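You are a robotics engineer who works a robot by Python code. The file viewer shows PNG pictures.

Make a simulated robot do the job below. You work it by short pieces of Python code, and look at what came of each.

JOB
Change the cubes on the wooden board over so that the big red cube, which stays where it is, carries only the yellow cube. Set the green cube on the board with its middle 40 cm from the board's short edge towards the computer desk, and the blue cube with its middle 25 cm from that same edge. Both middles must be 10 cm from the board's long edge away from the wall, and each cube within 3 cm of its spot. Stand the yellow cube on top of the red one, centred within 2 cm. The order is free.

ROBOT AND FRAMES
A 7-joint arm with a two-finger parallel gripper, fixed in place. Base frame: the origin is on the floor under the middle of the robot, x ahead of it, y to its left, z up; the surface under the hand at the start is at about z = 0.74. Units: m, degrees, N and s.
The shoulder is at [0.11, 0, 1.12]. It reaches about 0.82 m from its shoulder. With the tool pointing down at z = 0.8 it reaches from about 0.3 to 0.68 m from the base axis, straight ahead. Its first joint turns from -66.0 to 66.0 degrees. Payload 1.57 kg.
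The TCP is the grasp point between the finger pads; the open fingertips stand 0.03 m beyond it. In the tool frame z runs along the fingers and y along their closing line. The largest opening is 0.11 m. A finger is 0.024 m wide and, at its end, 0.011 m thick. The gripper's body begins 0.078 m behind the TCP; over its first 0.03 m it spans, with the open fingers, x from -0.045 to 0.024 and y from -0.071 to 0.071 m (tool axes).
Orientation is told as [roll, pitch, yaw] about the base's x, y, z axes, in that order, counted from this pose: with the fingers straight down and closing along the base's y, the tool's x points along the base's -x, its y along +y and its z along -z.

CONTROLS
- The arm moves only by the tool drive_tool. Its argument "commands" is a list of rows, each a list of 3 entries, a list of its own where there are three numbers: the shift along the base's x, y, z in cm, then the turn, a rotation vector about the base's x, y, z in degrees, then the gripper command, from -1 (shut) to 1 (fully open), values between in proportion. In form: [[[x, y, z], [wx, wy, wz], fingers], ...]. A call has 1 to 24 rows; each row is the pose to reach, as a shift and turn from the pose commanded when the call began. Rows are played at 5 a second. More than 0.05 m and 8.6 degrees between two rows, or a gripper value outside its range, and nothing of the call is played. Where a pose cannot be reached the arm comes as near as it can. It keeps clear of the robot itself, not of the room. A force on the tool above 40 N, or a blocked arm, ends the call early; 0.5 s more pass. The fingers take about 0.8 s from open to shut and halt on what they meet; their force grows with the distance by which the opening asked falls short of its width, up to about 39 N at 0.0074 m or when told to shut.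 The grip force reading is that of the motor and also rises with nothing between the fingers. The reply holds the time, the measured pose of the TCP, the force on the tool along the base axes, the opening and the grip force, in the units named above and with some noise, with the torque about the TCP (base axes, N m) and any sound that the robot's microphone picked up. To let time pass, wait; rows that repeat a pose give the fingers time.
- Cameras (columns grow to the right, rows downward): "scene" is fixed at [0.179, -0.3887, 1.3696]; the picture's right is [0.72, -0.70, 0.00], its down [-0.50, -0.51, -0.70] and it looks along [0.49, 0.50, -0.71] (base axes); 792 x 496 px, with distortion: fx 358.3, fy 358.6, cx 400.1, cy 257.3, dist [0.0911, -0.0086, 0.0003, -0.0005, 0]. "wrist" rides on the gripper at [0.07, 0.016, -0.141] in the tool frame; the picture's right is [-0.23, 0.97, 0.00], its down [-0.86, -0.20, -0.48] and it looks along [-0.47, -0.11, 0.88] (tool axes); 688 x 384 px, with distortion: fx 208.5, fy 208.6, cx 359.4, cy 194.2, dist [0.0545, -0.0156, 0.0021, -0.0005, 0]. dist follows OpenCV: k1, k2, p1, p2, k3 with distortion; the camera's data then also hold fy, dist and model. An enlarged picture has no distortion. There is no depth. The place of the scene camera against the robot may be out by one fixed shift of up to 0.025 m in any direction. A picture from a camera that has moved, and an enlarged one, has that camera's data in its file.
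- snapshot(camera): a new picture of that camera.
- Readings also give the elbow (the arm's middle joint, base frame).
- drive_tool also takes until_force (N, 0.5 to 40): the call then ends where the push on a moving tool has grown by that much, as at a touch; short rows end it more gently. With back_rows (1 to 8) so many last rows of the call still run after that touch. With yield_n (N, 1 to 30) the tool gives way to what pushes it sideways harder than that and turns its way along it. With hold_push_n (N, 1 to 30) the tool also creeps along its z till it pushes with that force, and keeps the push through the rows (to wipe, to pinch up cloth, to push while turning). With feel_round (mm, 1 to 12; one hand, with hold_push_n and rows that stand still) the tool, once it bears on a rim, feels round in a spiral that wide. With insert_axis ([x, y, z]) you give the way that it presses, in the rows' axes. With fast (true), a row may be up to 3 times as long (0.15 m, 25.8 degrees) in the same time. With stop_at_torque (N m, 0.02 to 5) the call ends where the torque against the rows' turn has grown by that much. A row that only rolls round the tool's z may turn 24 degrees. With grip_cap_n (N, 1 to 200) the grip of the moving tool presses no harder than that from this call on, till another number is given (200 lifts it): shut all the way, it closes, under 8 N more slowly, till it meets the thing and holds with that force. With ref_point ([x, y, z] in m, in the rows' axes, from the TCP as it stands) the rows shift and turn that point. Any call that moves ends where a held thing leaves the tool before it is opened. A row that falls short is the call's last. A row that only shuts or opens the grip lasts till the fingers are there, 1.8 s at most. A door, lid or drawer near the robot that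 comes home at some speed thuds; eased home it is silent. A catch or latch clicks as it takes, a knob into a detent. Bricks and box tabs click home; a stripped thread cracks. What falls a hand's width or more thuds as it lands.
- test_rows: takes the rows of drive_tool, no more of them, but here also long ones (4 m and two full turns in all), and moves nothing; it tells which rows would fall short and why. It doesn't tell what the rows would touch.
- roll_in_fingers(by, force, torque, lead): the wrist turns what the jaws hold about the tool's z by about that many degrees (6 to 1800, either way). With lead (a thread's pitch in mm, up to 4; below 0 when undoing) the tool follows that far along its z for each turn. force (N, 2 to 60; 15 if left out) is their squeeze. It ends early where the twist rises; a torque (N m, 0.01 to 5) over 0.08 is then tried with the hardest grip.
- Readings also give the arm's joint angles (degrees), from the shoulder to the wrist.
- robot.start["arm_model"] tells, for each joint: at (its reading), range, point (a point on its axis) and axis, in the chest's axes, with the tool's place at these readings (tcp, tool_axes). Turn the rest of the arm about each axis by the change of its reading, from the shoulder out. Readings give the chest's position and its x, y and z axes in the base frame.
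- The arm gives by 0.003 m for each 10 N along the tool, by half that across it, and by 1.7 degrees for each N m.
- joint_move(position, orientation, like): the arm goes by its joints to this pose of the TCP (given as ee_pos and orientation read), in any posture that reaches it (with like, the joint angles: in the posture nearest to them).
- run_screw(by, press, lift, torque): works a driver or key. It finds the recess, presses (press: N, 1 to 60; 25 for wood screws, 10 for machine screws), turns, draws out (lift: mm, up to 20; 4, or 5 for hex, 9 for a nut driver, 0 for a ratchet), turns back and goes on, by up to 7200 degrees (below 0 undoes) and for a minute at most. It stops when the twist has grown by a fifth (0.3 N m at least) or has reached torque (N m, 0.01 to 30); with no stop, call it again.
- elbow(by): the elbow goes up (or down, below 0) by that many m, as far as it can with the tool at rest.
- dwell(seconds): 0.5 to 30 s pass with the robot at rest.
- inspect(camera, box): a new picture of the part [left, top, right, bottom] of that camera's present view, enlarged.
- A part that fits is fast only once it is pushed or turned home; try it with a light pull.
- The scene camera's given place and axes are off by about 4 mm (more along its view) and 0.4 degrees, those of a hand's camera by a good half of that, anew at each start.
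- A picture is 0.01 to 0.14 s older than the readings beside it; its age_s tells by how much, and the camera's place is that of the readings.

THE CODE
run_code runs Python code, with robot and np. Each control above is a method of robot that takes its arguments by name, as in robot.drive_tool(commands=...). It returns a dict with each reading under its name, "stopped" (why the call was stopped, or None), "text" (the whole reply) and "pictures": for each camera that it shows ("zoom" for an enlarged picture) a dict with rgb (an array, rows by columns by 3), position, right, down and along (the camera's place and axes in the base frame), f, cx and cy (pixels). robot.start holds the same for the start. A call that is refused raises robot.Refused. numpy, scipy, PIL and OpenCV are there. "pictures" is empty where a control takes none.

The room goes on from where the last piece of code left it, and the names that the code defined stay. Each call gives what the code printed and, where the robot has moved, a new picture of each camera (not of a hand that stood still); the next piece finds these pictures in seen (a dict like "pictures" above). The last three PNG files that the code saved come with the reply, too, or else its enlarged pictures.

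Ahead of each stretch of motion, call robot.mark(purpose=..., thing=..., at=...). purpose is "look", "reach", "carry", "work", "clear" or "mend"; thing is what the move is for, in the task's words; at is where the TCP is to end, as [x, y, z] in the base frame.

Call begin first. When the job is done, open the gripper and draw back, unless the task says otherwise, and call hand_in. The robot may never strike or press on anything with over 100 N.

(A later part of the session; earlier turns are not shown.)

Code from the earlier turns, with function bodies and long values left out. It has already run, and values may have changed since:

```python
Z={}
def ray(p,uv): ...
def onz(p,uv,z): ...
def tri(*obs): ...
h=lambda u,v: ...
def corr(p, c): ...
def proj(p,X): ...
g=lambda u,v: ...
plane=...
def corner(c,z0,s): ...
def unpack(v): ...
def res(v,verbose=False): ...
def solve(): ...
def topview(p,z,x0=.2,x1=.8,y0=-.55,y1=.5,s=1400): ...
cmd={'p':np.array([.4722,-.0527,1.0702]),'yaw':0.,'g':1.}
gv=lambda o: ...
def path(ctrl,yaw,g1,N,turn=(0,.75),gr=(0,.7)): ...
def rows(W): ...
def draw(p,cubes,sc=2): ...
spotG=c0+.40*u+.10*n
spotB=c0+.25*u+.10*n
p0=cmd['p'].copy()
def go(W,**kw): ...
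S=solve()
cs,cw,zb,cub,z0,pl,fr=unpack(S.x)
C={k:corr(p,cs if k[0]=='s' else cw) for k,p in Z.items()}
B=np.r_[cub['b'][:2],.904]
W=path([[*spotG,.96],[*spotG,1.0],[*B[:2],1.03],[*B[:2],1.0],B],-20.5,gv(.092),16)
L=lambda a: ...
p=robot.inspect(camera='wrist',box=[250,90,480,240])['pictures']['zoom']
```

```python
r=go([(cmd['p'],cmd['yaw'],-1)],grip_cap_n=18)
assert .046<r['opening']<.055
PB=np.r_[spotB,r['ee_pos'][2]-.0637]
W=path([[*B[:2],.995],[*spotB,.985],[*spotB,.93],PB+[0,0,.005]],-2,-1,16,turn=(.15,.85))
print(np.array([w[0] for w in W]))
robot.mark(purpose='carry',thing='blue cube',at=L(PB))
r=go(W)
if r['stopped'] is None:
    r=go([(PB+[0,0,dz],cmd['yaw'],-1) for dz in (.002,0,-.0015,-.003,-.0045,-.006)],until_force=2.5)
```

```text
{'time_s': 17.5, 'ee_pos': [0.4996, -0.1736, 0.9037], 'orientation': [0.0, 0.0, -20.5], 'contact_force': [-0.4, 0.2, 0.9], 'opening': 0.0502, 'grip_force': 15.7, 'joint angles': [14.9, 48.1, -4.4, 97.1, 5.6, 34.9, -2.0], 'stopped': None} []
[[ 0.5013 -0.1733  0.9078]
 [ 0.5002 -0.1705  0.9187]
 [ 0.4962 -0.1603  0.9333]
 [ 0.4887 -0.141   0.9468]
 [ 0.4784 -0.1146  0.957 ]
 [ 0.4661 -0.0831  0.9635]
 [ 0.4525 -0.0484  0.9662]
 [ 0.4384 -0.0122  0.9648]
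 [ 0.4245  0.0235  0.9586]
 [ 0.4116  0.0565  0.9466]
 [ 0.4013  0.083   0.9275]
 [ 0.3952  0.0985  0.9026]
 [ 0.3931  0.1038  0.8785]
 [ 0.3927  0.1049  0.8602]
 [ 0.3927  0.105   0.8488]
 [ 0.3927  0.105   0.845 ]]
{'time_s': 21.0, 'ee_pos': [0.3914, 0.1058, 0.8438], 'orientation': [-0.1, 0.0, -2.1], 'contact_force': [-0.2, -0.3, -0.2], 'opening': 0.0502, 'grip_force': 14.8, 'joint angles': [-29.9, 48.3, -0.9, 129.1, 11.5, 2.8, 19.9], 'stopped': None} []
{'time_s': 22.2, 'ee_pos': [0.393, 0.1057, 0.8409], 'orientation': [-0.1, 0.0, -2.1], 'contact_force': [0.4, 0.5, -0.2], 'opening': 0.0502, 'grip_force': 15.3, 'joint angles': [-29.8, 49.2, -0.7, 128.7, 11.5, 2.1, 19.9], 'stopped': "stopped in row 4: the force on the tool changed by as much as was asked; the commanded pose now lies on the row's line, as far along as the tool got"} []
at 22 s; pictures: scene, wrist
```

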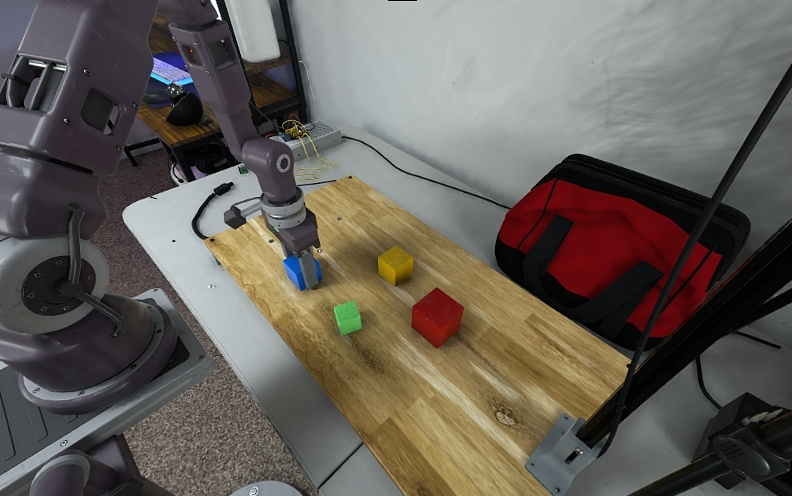

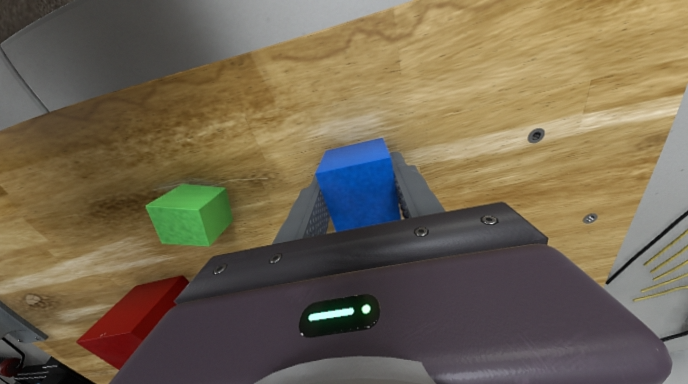

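```python
w3=corr(seen['wrist'],cw)
def dline(p,a,b):
    d=(b-a)[:2]/np.linalg.norm((b-a)[:2]); e=(np.array(p)[:2]-a[:2]); return abs(d[0]*e[1]-d[1]*e[0])
a,b=onz(w3,(50,112),.802),onz(w3,(412,0),.802); c,d=onz(w3,(687,86),.802),onz(w3,(607,281),.802)
print(a,b,c,d); dl,ds=dline(r['ee_pos'],a,b),dline(r['ee_pos'],c,d); print(dl,ds)
assert abs(dl-.1)<.012 and abs(ds-.25)<.012
Y=np.r_[cub['y'][:2],.841]
robot.mark(purpose='clear',thing='blue cube',at=L(cmd['p']))
r=go([(cmd['p'],cmd['yaw'],gv(.072))])
W=path([[*spotB,.93],[*spotB,.95],[*Y[:2],.95],[*Y[:2],.945],Y],-.8,gv(.092),15,gr=(0,.5))
print(np.array([w[0] for w in W]))
robot.mark(purpose='reach',thing='yellow cube',at=L(Y))
r=go(W)
p=robot.inspect(camera='wrist',box=[250,90,480,240])['pictures']['zoom']
draw(corr(p,cw),[(cub[k],z0[k]) for k in 'y']).save('a.png')
```

```text
[ 0.2836 -0.1081  0.802 ] [0.2918 0.1684 0.802 ] [0.3941 0.3565 0.802 ] [0.6082 0.3501 0.802 ]
0.10298030402292045 0.250683064185278
{'time_s': 23.1, 'ee_pos': [0.393, 0.1057, 0.8409], 'orientation': [-0.1, 0.0, -2.1], 'contact_force': [0.6, -0.9, -0.3], 'opening': 0.072, 'grip_force': 0.2, 'joint angles': [-29.8, 49.2, -0.7, 128.7, 11.5, 2.1, 19.9], 'stopped': None} []
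[[ 0.3927  0.105   0.8444]
 [ 0.3927  0.105   0.8549]
 [ 0.3933  0.1045  0.8717]
 [ 0.3966  0.1018  0.8939]
 [ 0.408   0.0923  0.9165]
 [ 0.4287  0.0752  0.9312]
 [ 0.4536  0.0546  0.9382]
 [ 0.4795  0.0331  0.9391]
 [ 0.5046  0.0124  0.9337]
 [ 0.5249 -0.0045  0.9183]
 [ 0.5344 -0.0123  0.8942]
 [ 0.5367 -0.0142  0.8719]
 [ 0.537  -0.0145  0.855 ]
 [ 0.5371 -0.0145  0.8445]
 [ 0.5371 -0.0145  0.841 ]]
{'time_s': 26.3, 'ee_pos': [0.5374, -0.0142, 0.839], 'orientation': [-0.1, -0.1, -0.6], 'contact_force': [-0.7, 0.3, -0.1], 'opening': 0.0903, 'grip_force': 0.1, 'joint angles': [-4.6, 56.2, -0.4, 98.0, 0.8, 25.7, 4.3], 'stopped': None} []
at 26 s; pictures: scene, wrist, a.png
```

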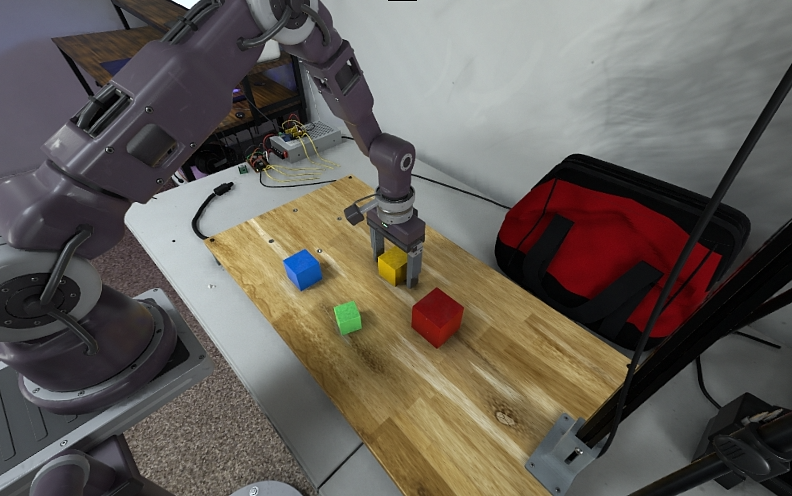

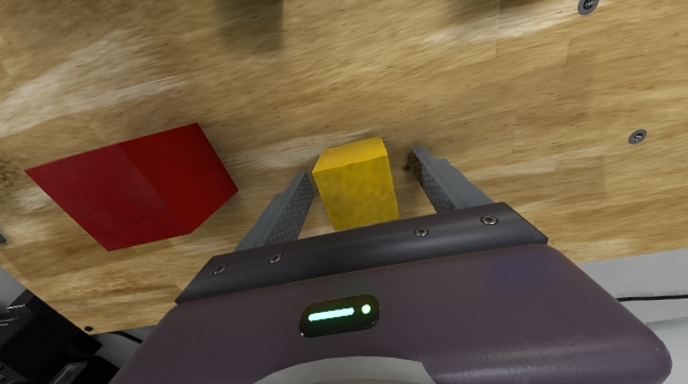

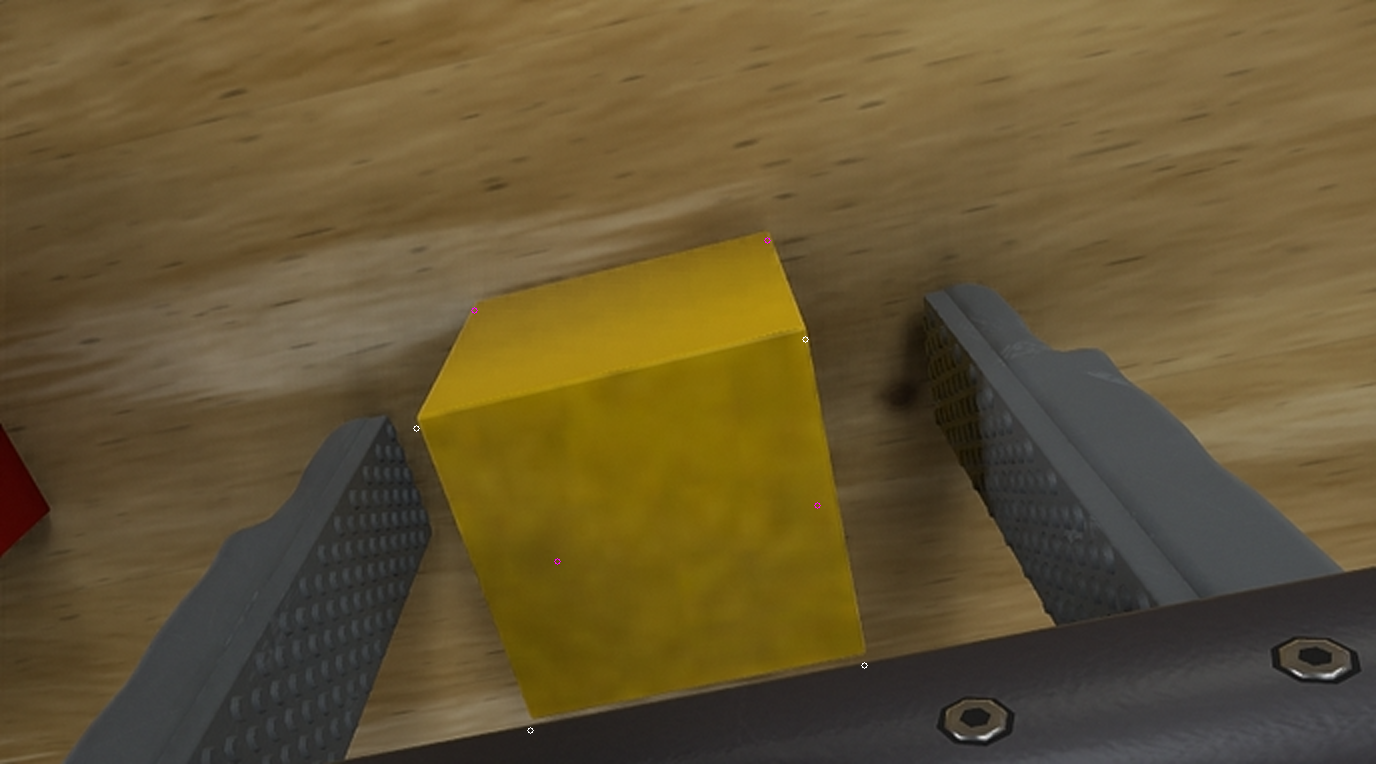

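```python
r=go([(cmd['p'],cmd['yaw'],-1)],grip_cap_n=18)
assert .046<r['opening']<.055
PY=np.r_[cub['r'][:2]+[.0007,0],r['ee_pos'][2]+.0638]
W=path([[*Y[:2],.94],[*Y[:2],.96],[*PY[:2],.965],[*PY[:2],.95],PY+[0,0,.005]],-.8,-1,14)
A=np.array([w[0] for w in W]); print(A)
assert all(a[2]>PY[2]+.02 for a in A if -.15<a[1]<-.05)
robot.mark(purpose='carry',thing='yellow cube',at=L(PY))
r=go(W)
if r['stopped'] is None:
    r=go([(PY+[0,0,dz],cmd['yaw'],-1) for dz in (.002,0,-.0015,-.003,-.0045,-.006)],until_force=2.5)
draw(robot.inspect(camera='scene',box=[385,245,505,355])['pictures']['zoom'],[]).save('a.png')
```

```text
{'time_s': 28.9, 'ee_pos': [0.5372, -0.0142, 0.8391], 'orientation': [-0.1, -0.1, -0.6], 'contact_force': [-0.3, 0.0, 1.6], 'opening': 0.0503, 'grip_force': 14.8, 'joint angles': [-4.7, 56.2, -0.5, 98.1, 0.8, 25.7, 4.3], 'stopped': None} []
[[ 0.5371 -0.0145  0.8442]
 [ 0.537  -0.0145  0.8537]
 [ 0.537  -0.0148  0.869 ]
 [ 0.5365 -0.0165  0.8892]
 [ 0.5349 -0.0228  0.9126]
 [ 0.5307 -0.0389  0.9336]
 [ 0.5242 -0.0635  0.9464]
 [ 0.5172 -0.0906  0.9519]
 [ 0.5103 -0.1168  0.9521]
 [ 0.5043 -0.1397  0.947 ]
 [ 0.5003 -0.1552  0.9351]
 [ 0.4991 -0.1596  0.9206]
 [ 0.499  -0.1599  0.9111]
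 [ 0.499  -0.1599  0.9079]]
{'time_s': 32.2, 'ee_pos': [0.4994, -0.1593, 0.9071], 'orientation': [-0.1, -0.1, -0.6], 'contact_force': [0.0, 0.1, 0.0], 'opening': 0.0503, 'grip_force': 15.0, 'joint angles': [16.6, 46.2, 0.9, 100.7, -1.3, 33.1, -14.3], 'stopped': None} []
{'time_s': 33.3, 'ee_pos': [0.4987, -0.16, 0.9036], 'orientation': [-0.1, -0.1, -0.6], 'contact_force': [-0.3, 0.0, 0.6], 'opening': 0.0503, 'grip_force': 15.5, 'joint angles': [16.6, 46.7, 0.9, 100.7, -1.2, 32.5, -14.3], 'stopped': "stopped in row 3: the force on the tool changed by as much as was asked; the commanded pose now lies on the row's line, as far along as the tool got"} []
at 33 s; pictures: scene, wrist, a.png
```

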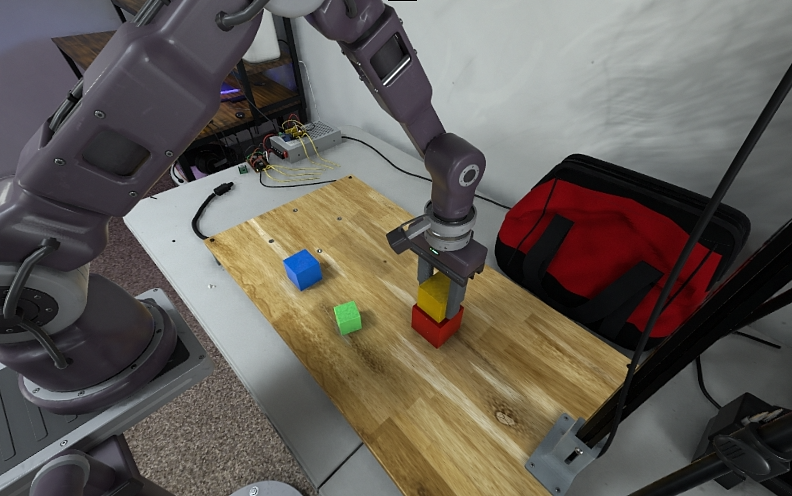

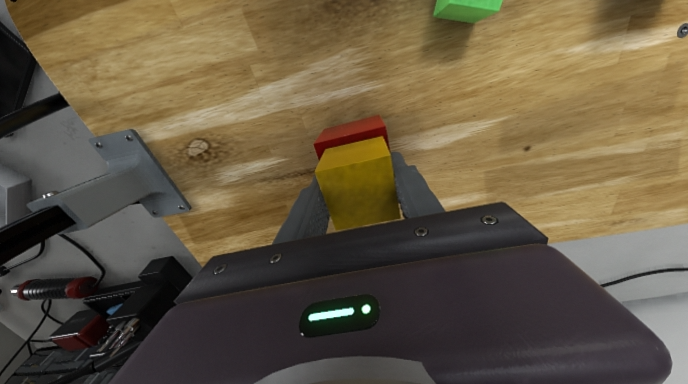

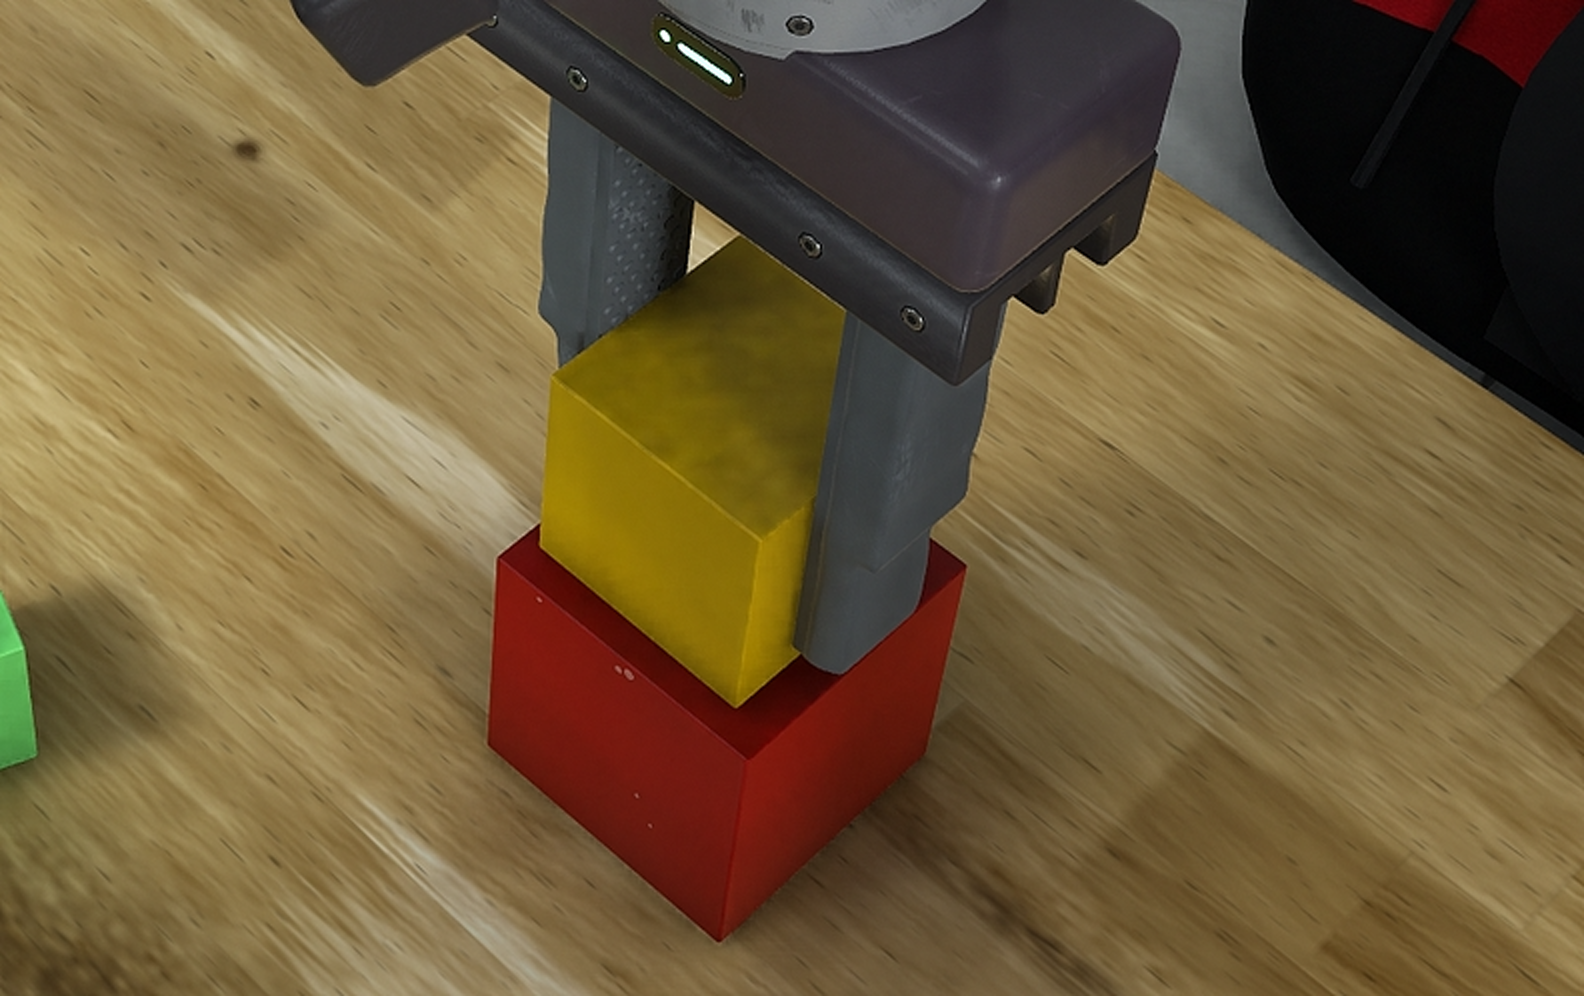

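```python
E=np.array([.488,-.155,1.045])
robot.mark(purpose='clear',thing='yellow cube',at=L(E))
r=go([(cmd['p'],cmd['yaw'],gv(.072))])
r=go(path([[*PY[:2],1.0],E],cmd['yaw'],1,8))
Z['s_e']=robot.inspect(camera='scene',box=[270,235,480,360])['pictures']['zoom']
draw(corr(Z['s_e'],cs),[(cub['r'],zb),(np.r_[cub['r'][:3],.05],z0['b']),(np.r_[spotG,np.radians(-21),.0373],zb),(np.r_[spotB,np.radians(-2),.05],zb)]).save('a.png')
```

```text
{'time_s': 34.0, 'ee_pos': [0.4987, -0.16, 0.9036], 'orientation': [-0.1, -0.1, -0.6], 'contact_force': [0.0, -0.4, 0.1], 'opening': 0.0722, 'grip_force': 0.0, 'joint angles': [16.6, 46.7, 0.9, 100.7, -1.2, 32.5, -14.3], 'stopped': None} []
{'time_s': 36.1, 'ee_pos': [0.489, -0.1556, 1.0454], 'orientation': [0.2, 0.0, -0.6], 'contact_force': [0.6, 0.4, 0.0], 'opening': 0.1092, 'grip_force': 0.1, 'joint angles': [17.5, 29.7, 2.2, 95.0, -1.1, 55.4, -14.3], 'stopped': None} []
at 36 s; pictures: scene, wrist, a.png
```

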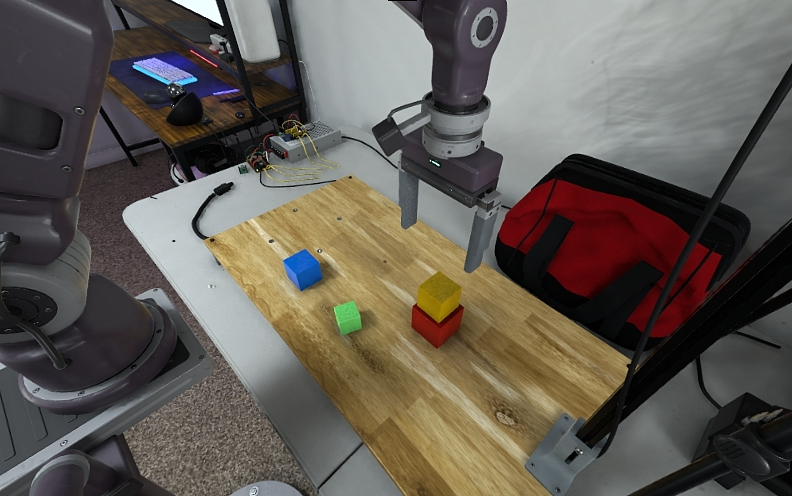

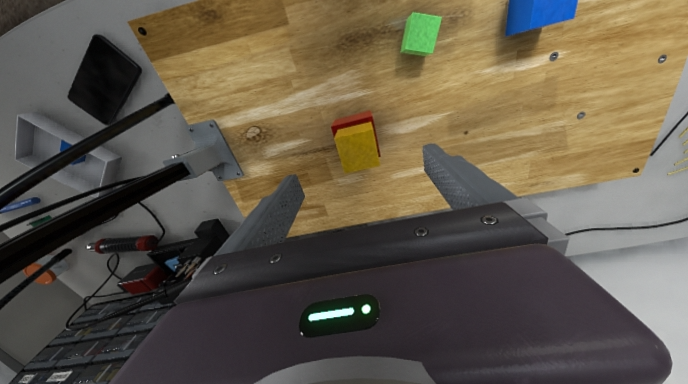

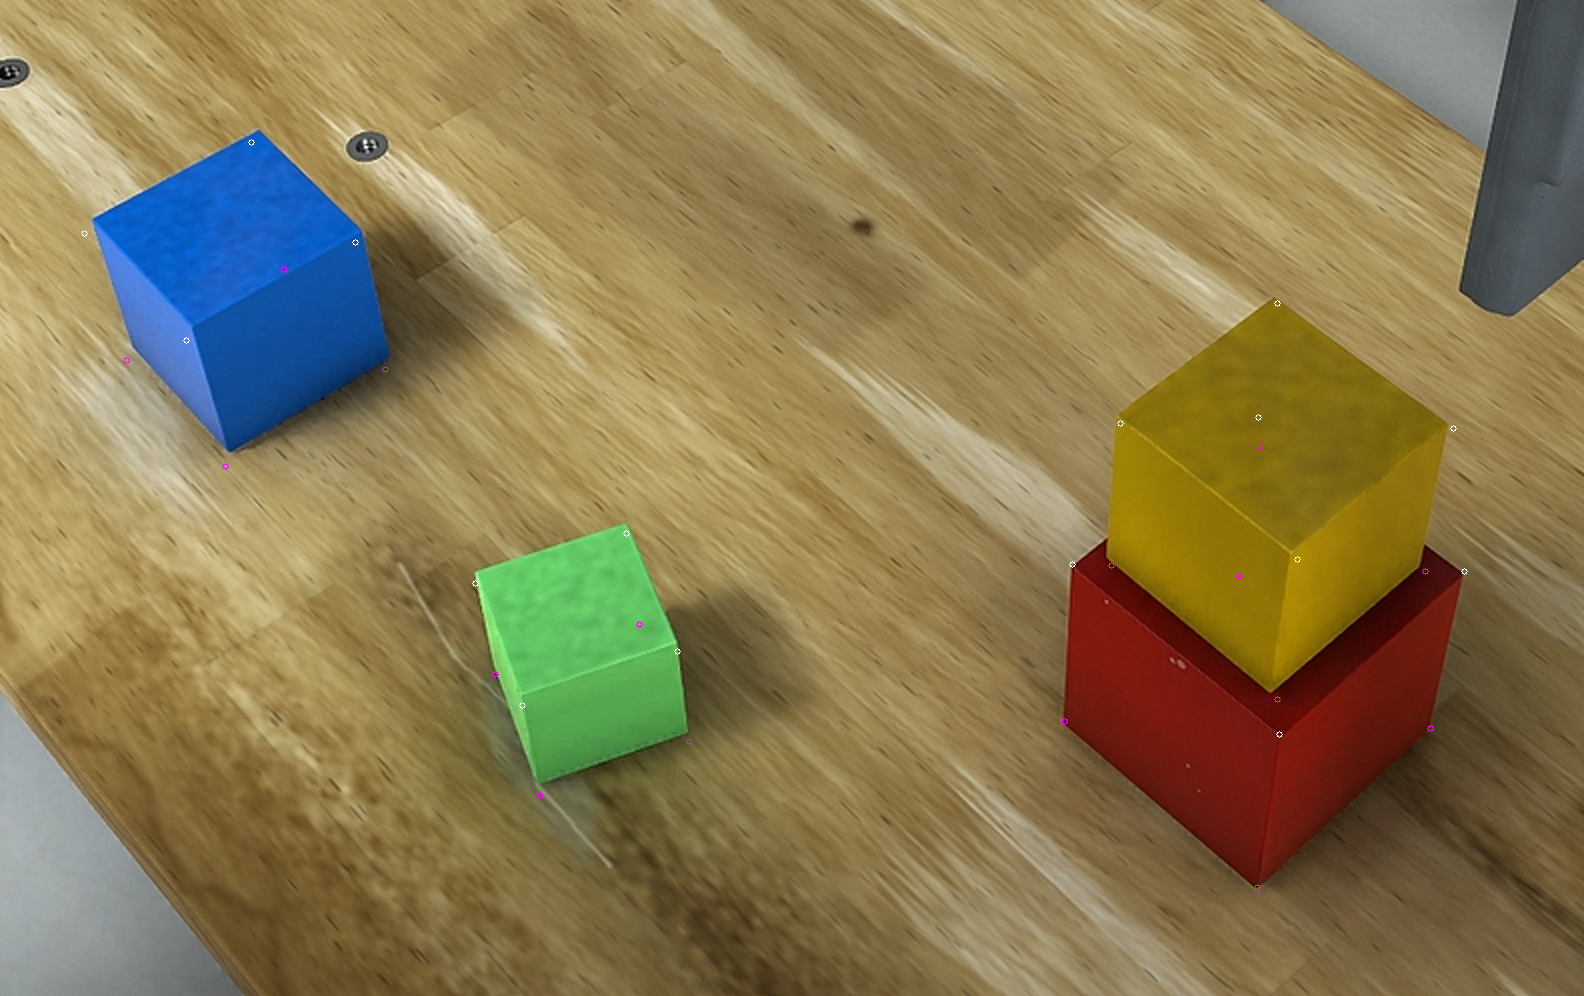

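```python
se_=corr(Z['s_e'],cs); sb=corr(Z['s_b'],cs); sr=corr(Z['s_r'],cs)
k0,k1,k2=onz(sb,h(100,617),zb),onz(sb,h(1163,126),zb),onz(sr,h(440,993),zb)
mid=lambda pts,z:np.mean([onz(se_,h(*q),z) for q in pts],axis=0)
mb=mid([(93,218),(193,326),(361,231),(259,130)],zb+.05); mg=mid([(475,573),(521,693),(676,642),(626,524)],zb+.0373)
my=mid([(1116,416),(1291,551),(1447,425),(1274,297)],z0['b']+.05)
for nme,m in(('green',mg),('blue',mb)): print(nme,dline(m,k0,k1),dline(m,k0,k2))
print('yellow off',my[:2]-cub['r'][:2])
```

```text
green 0.3989107738267826 0.10202745189168544
blue 0.24858145411694507 0.10380251463929696
yellow off [0.0006 0.0018]
at 36 s; pictures: none, as the robot has not moved
```

Request:
hand_in()

```text
Handed in.
```

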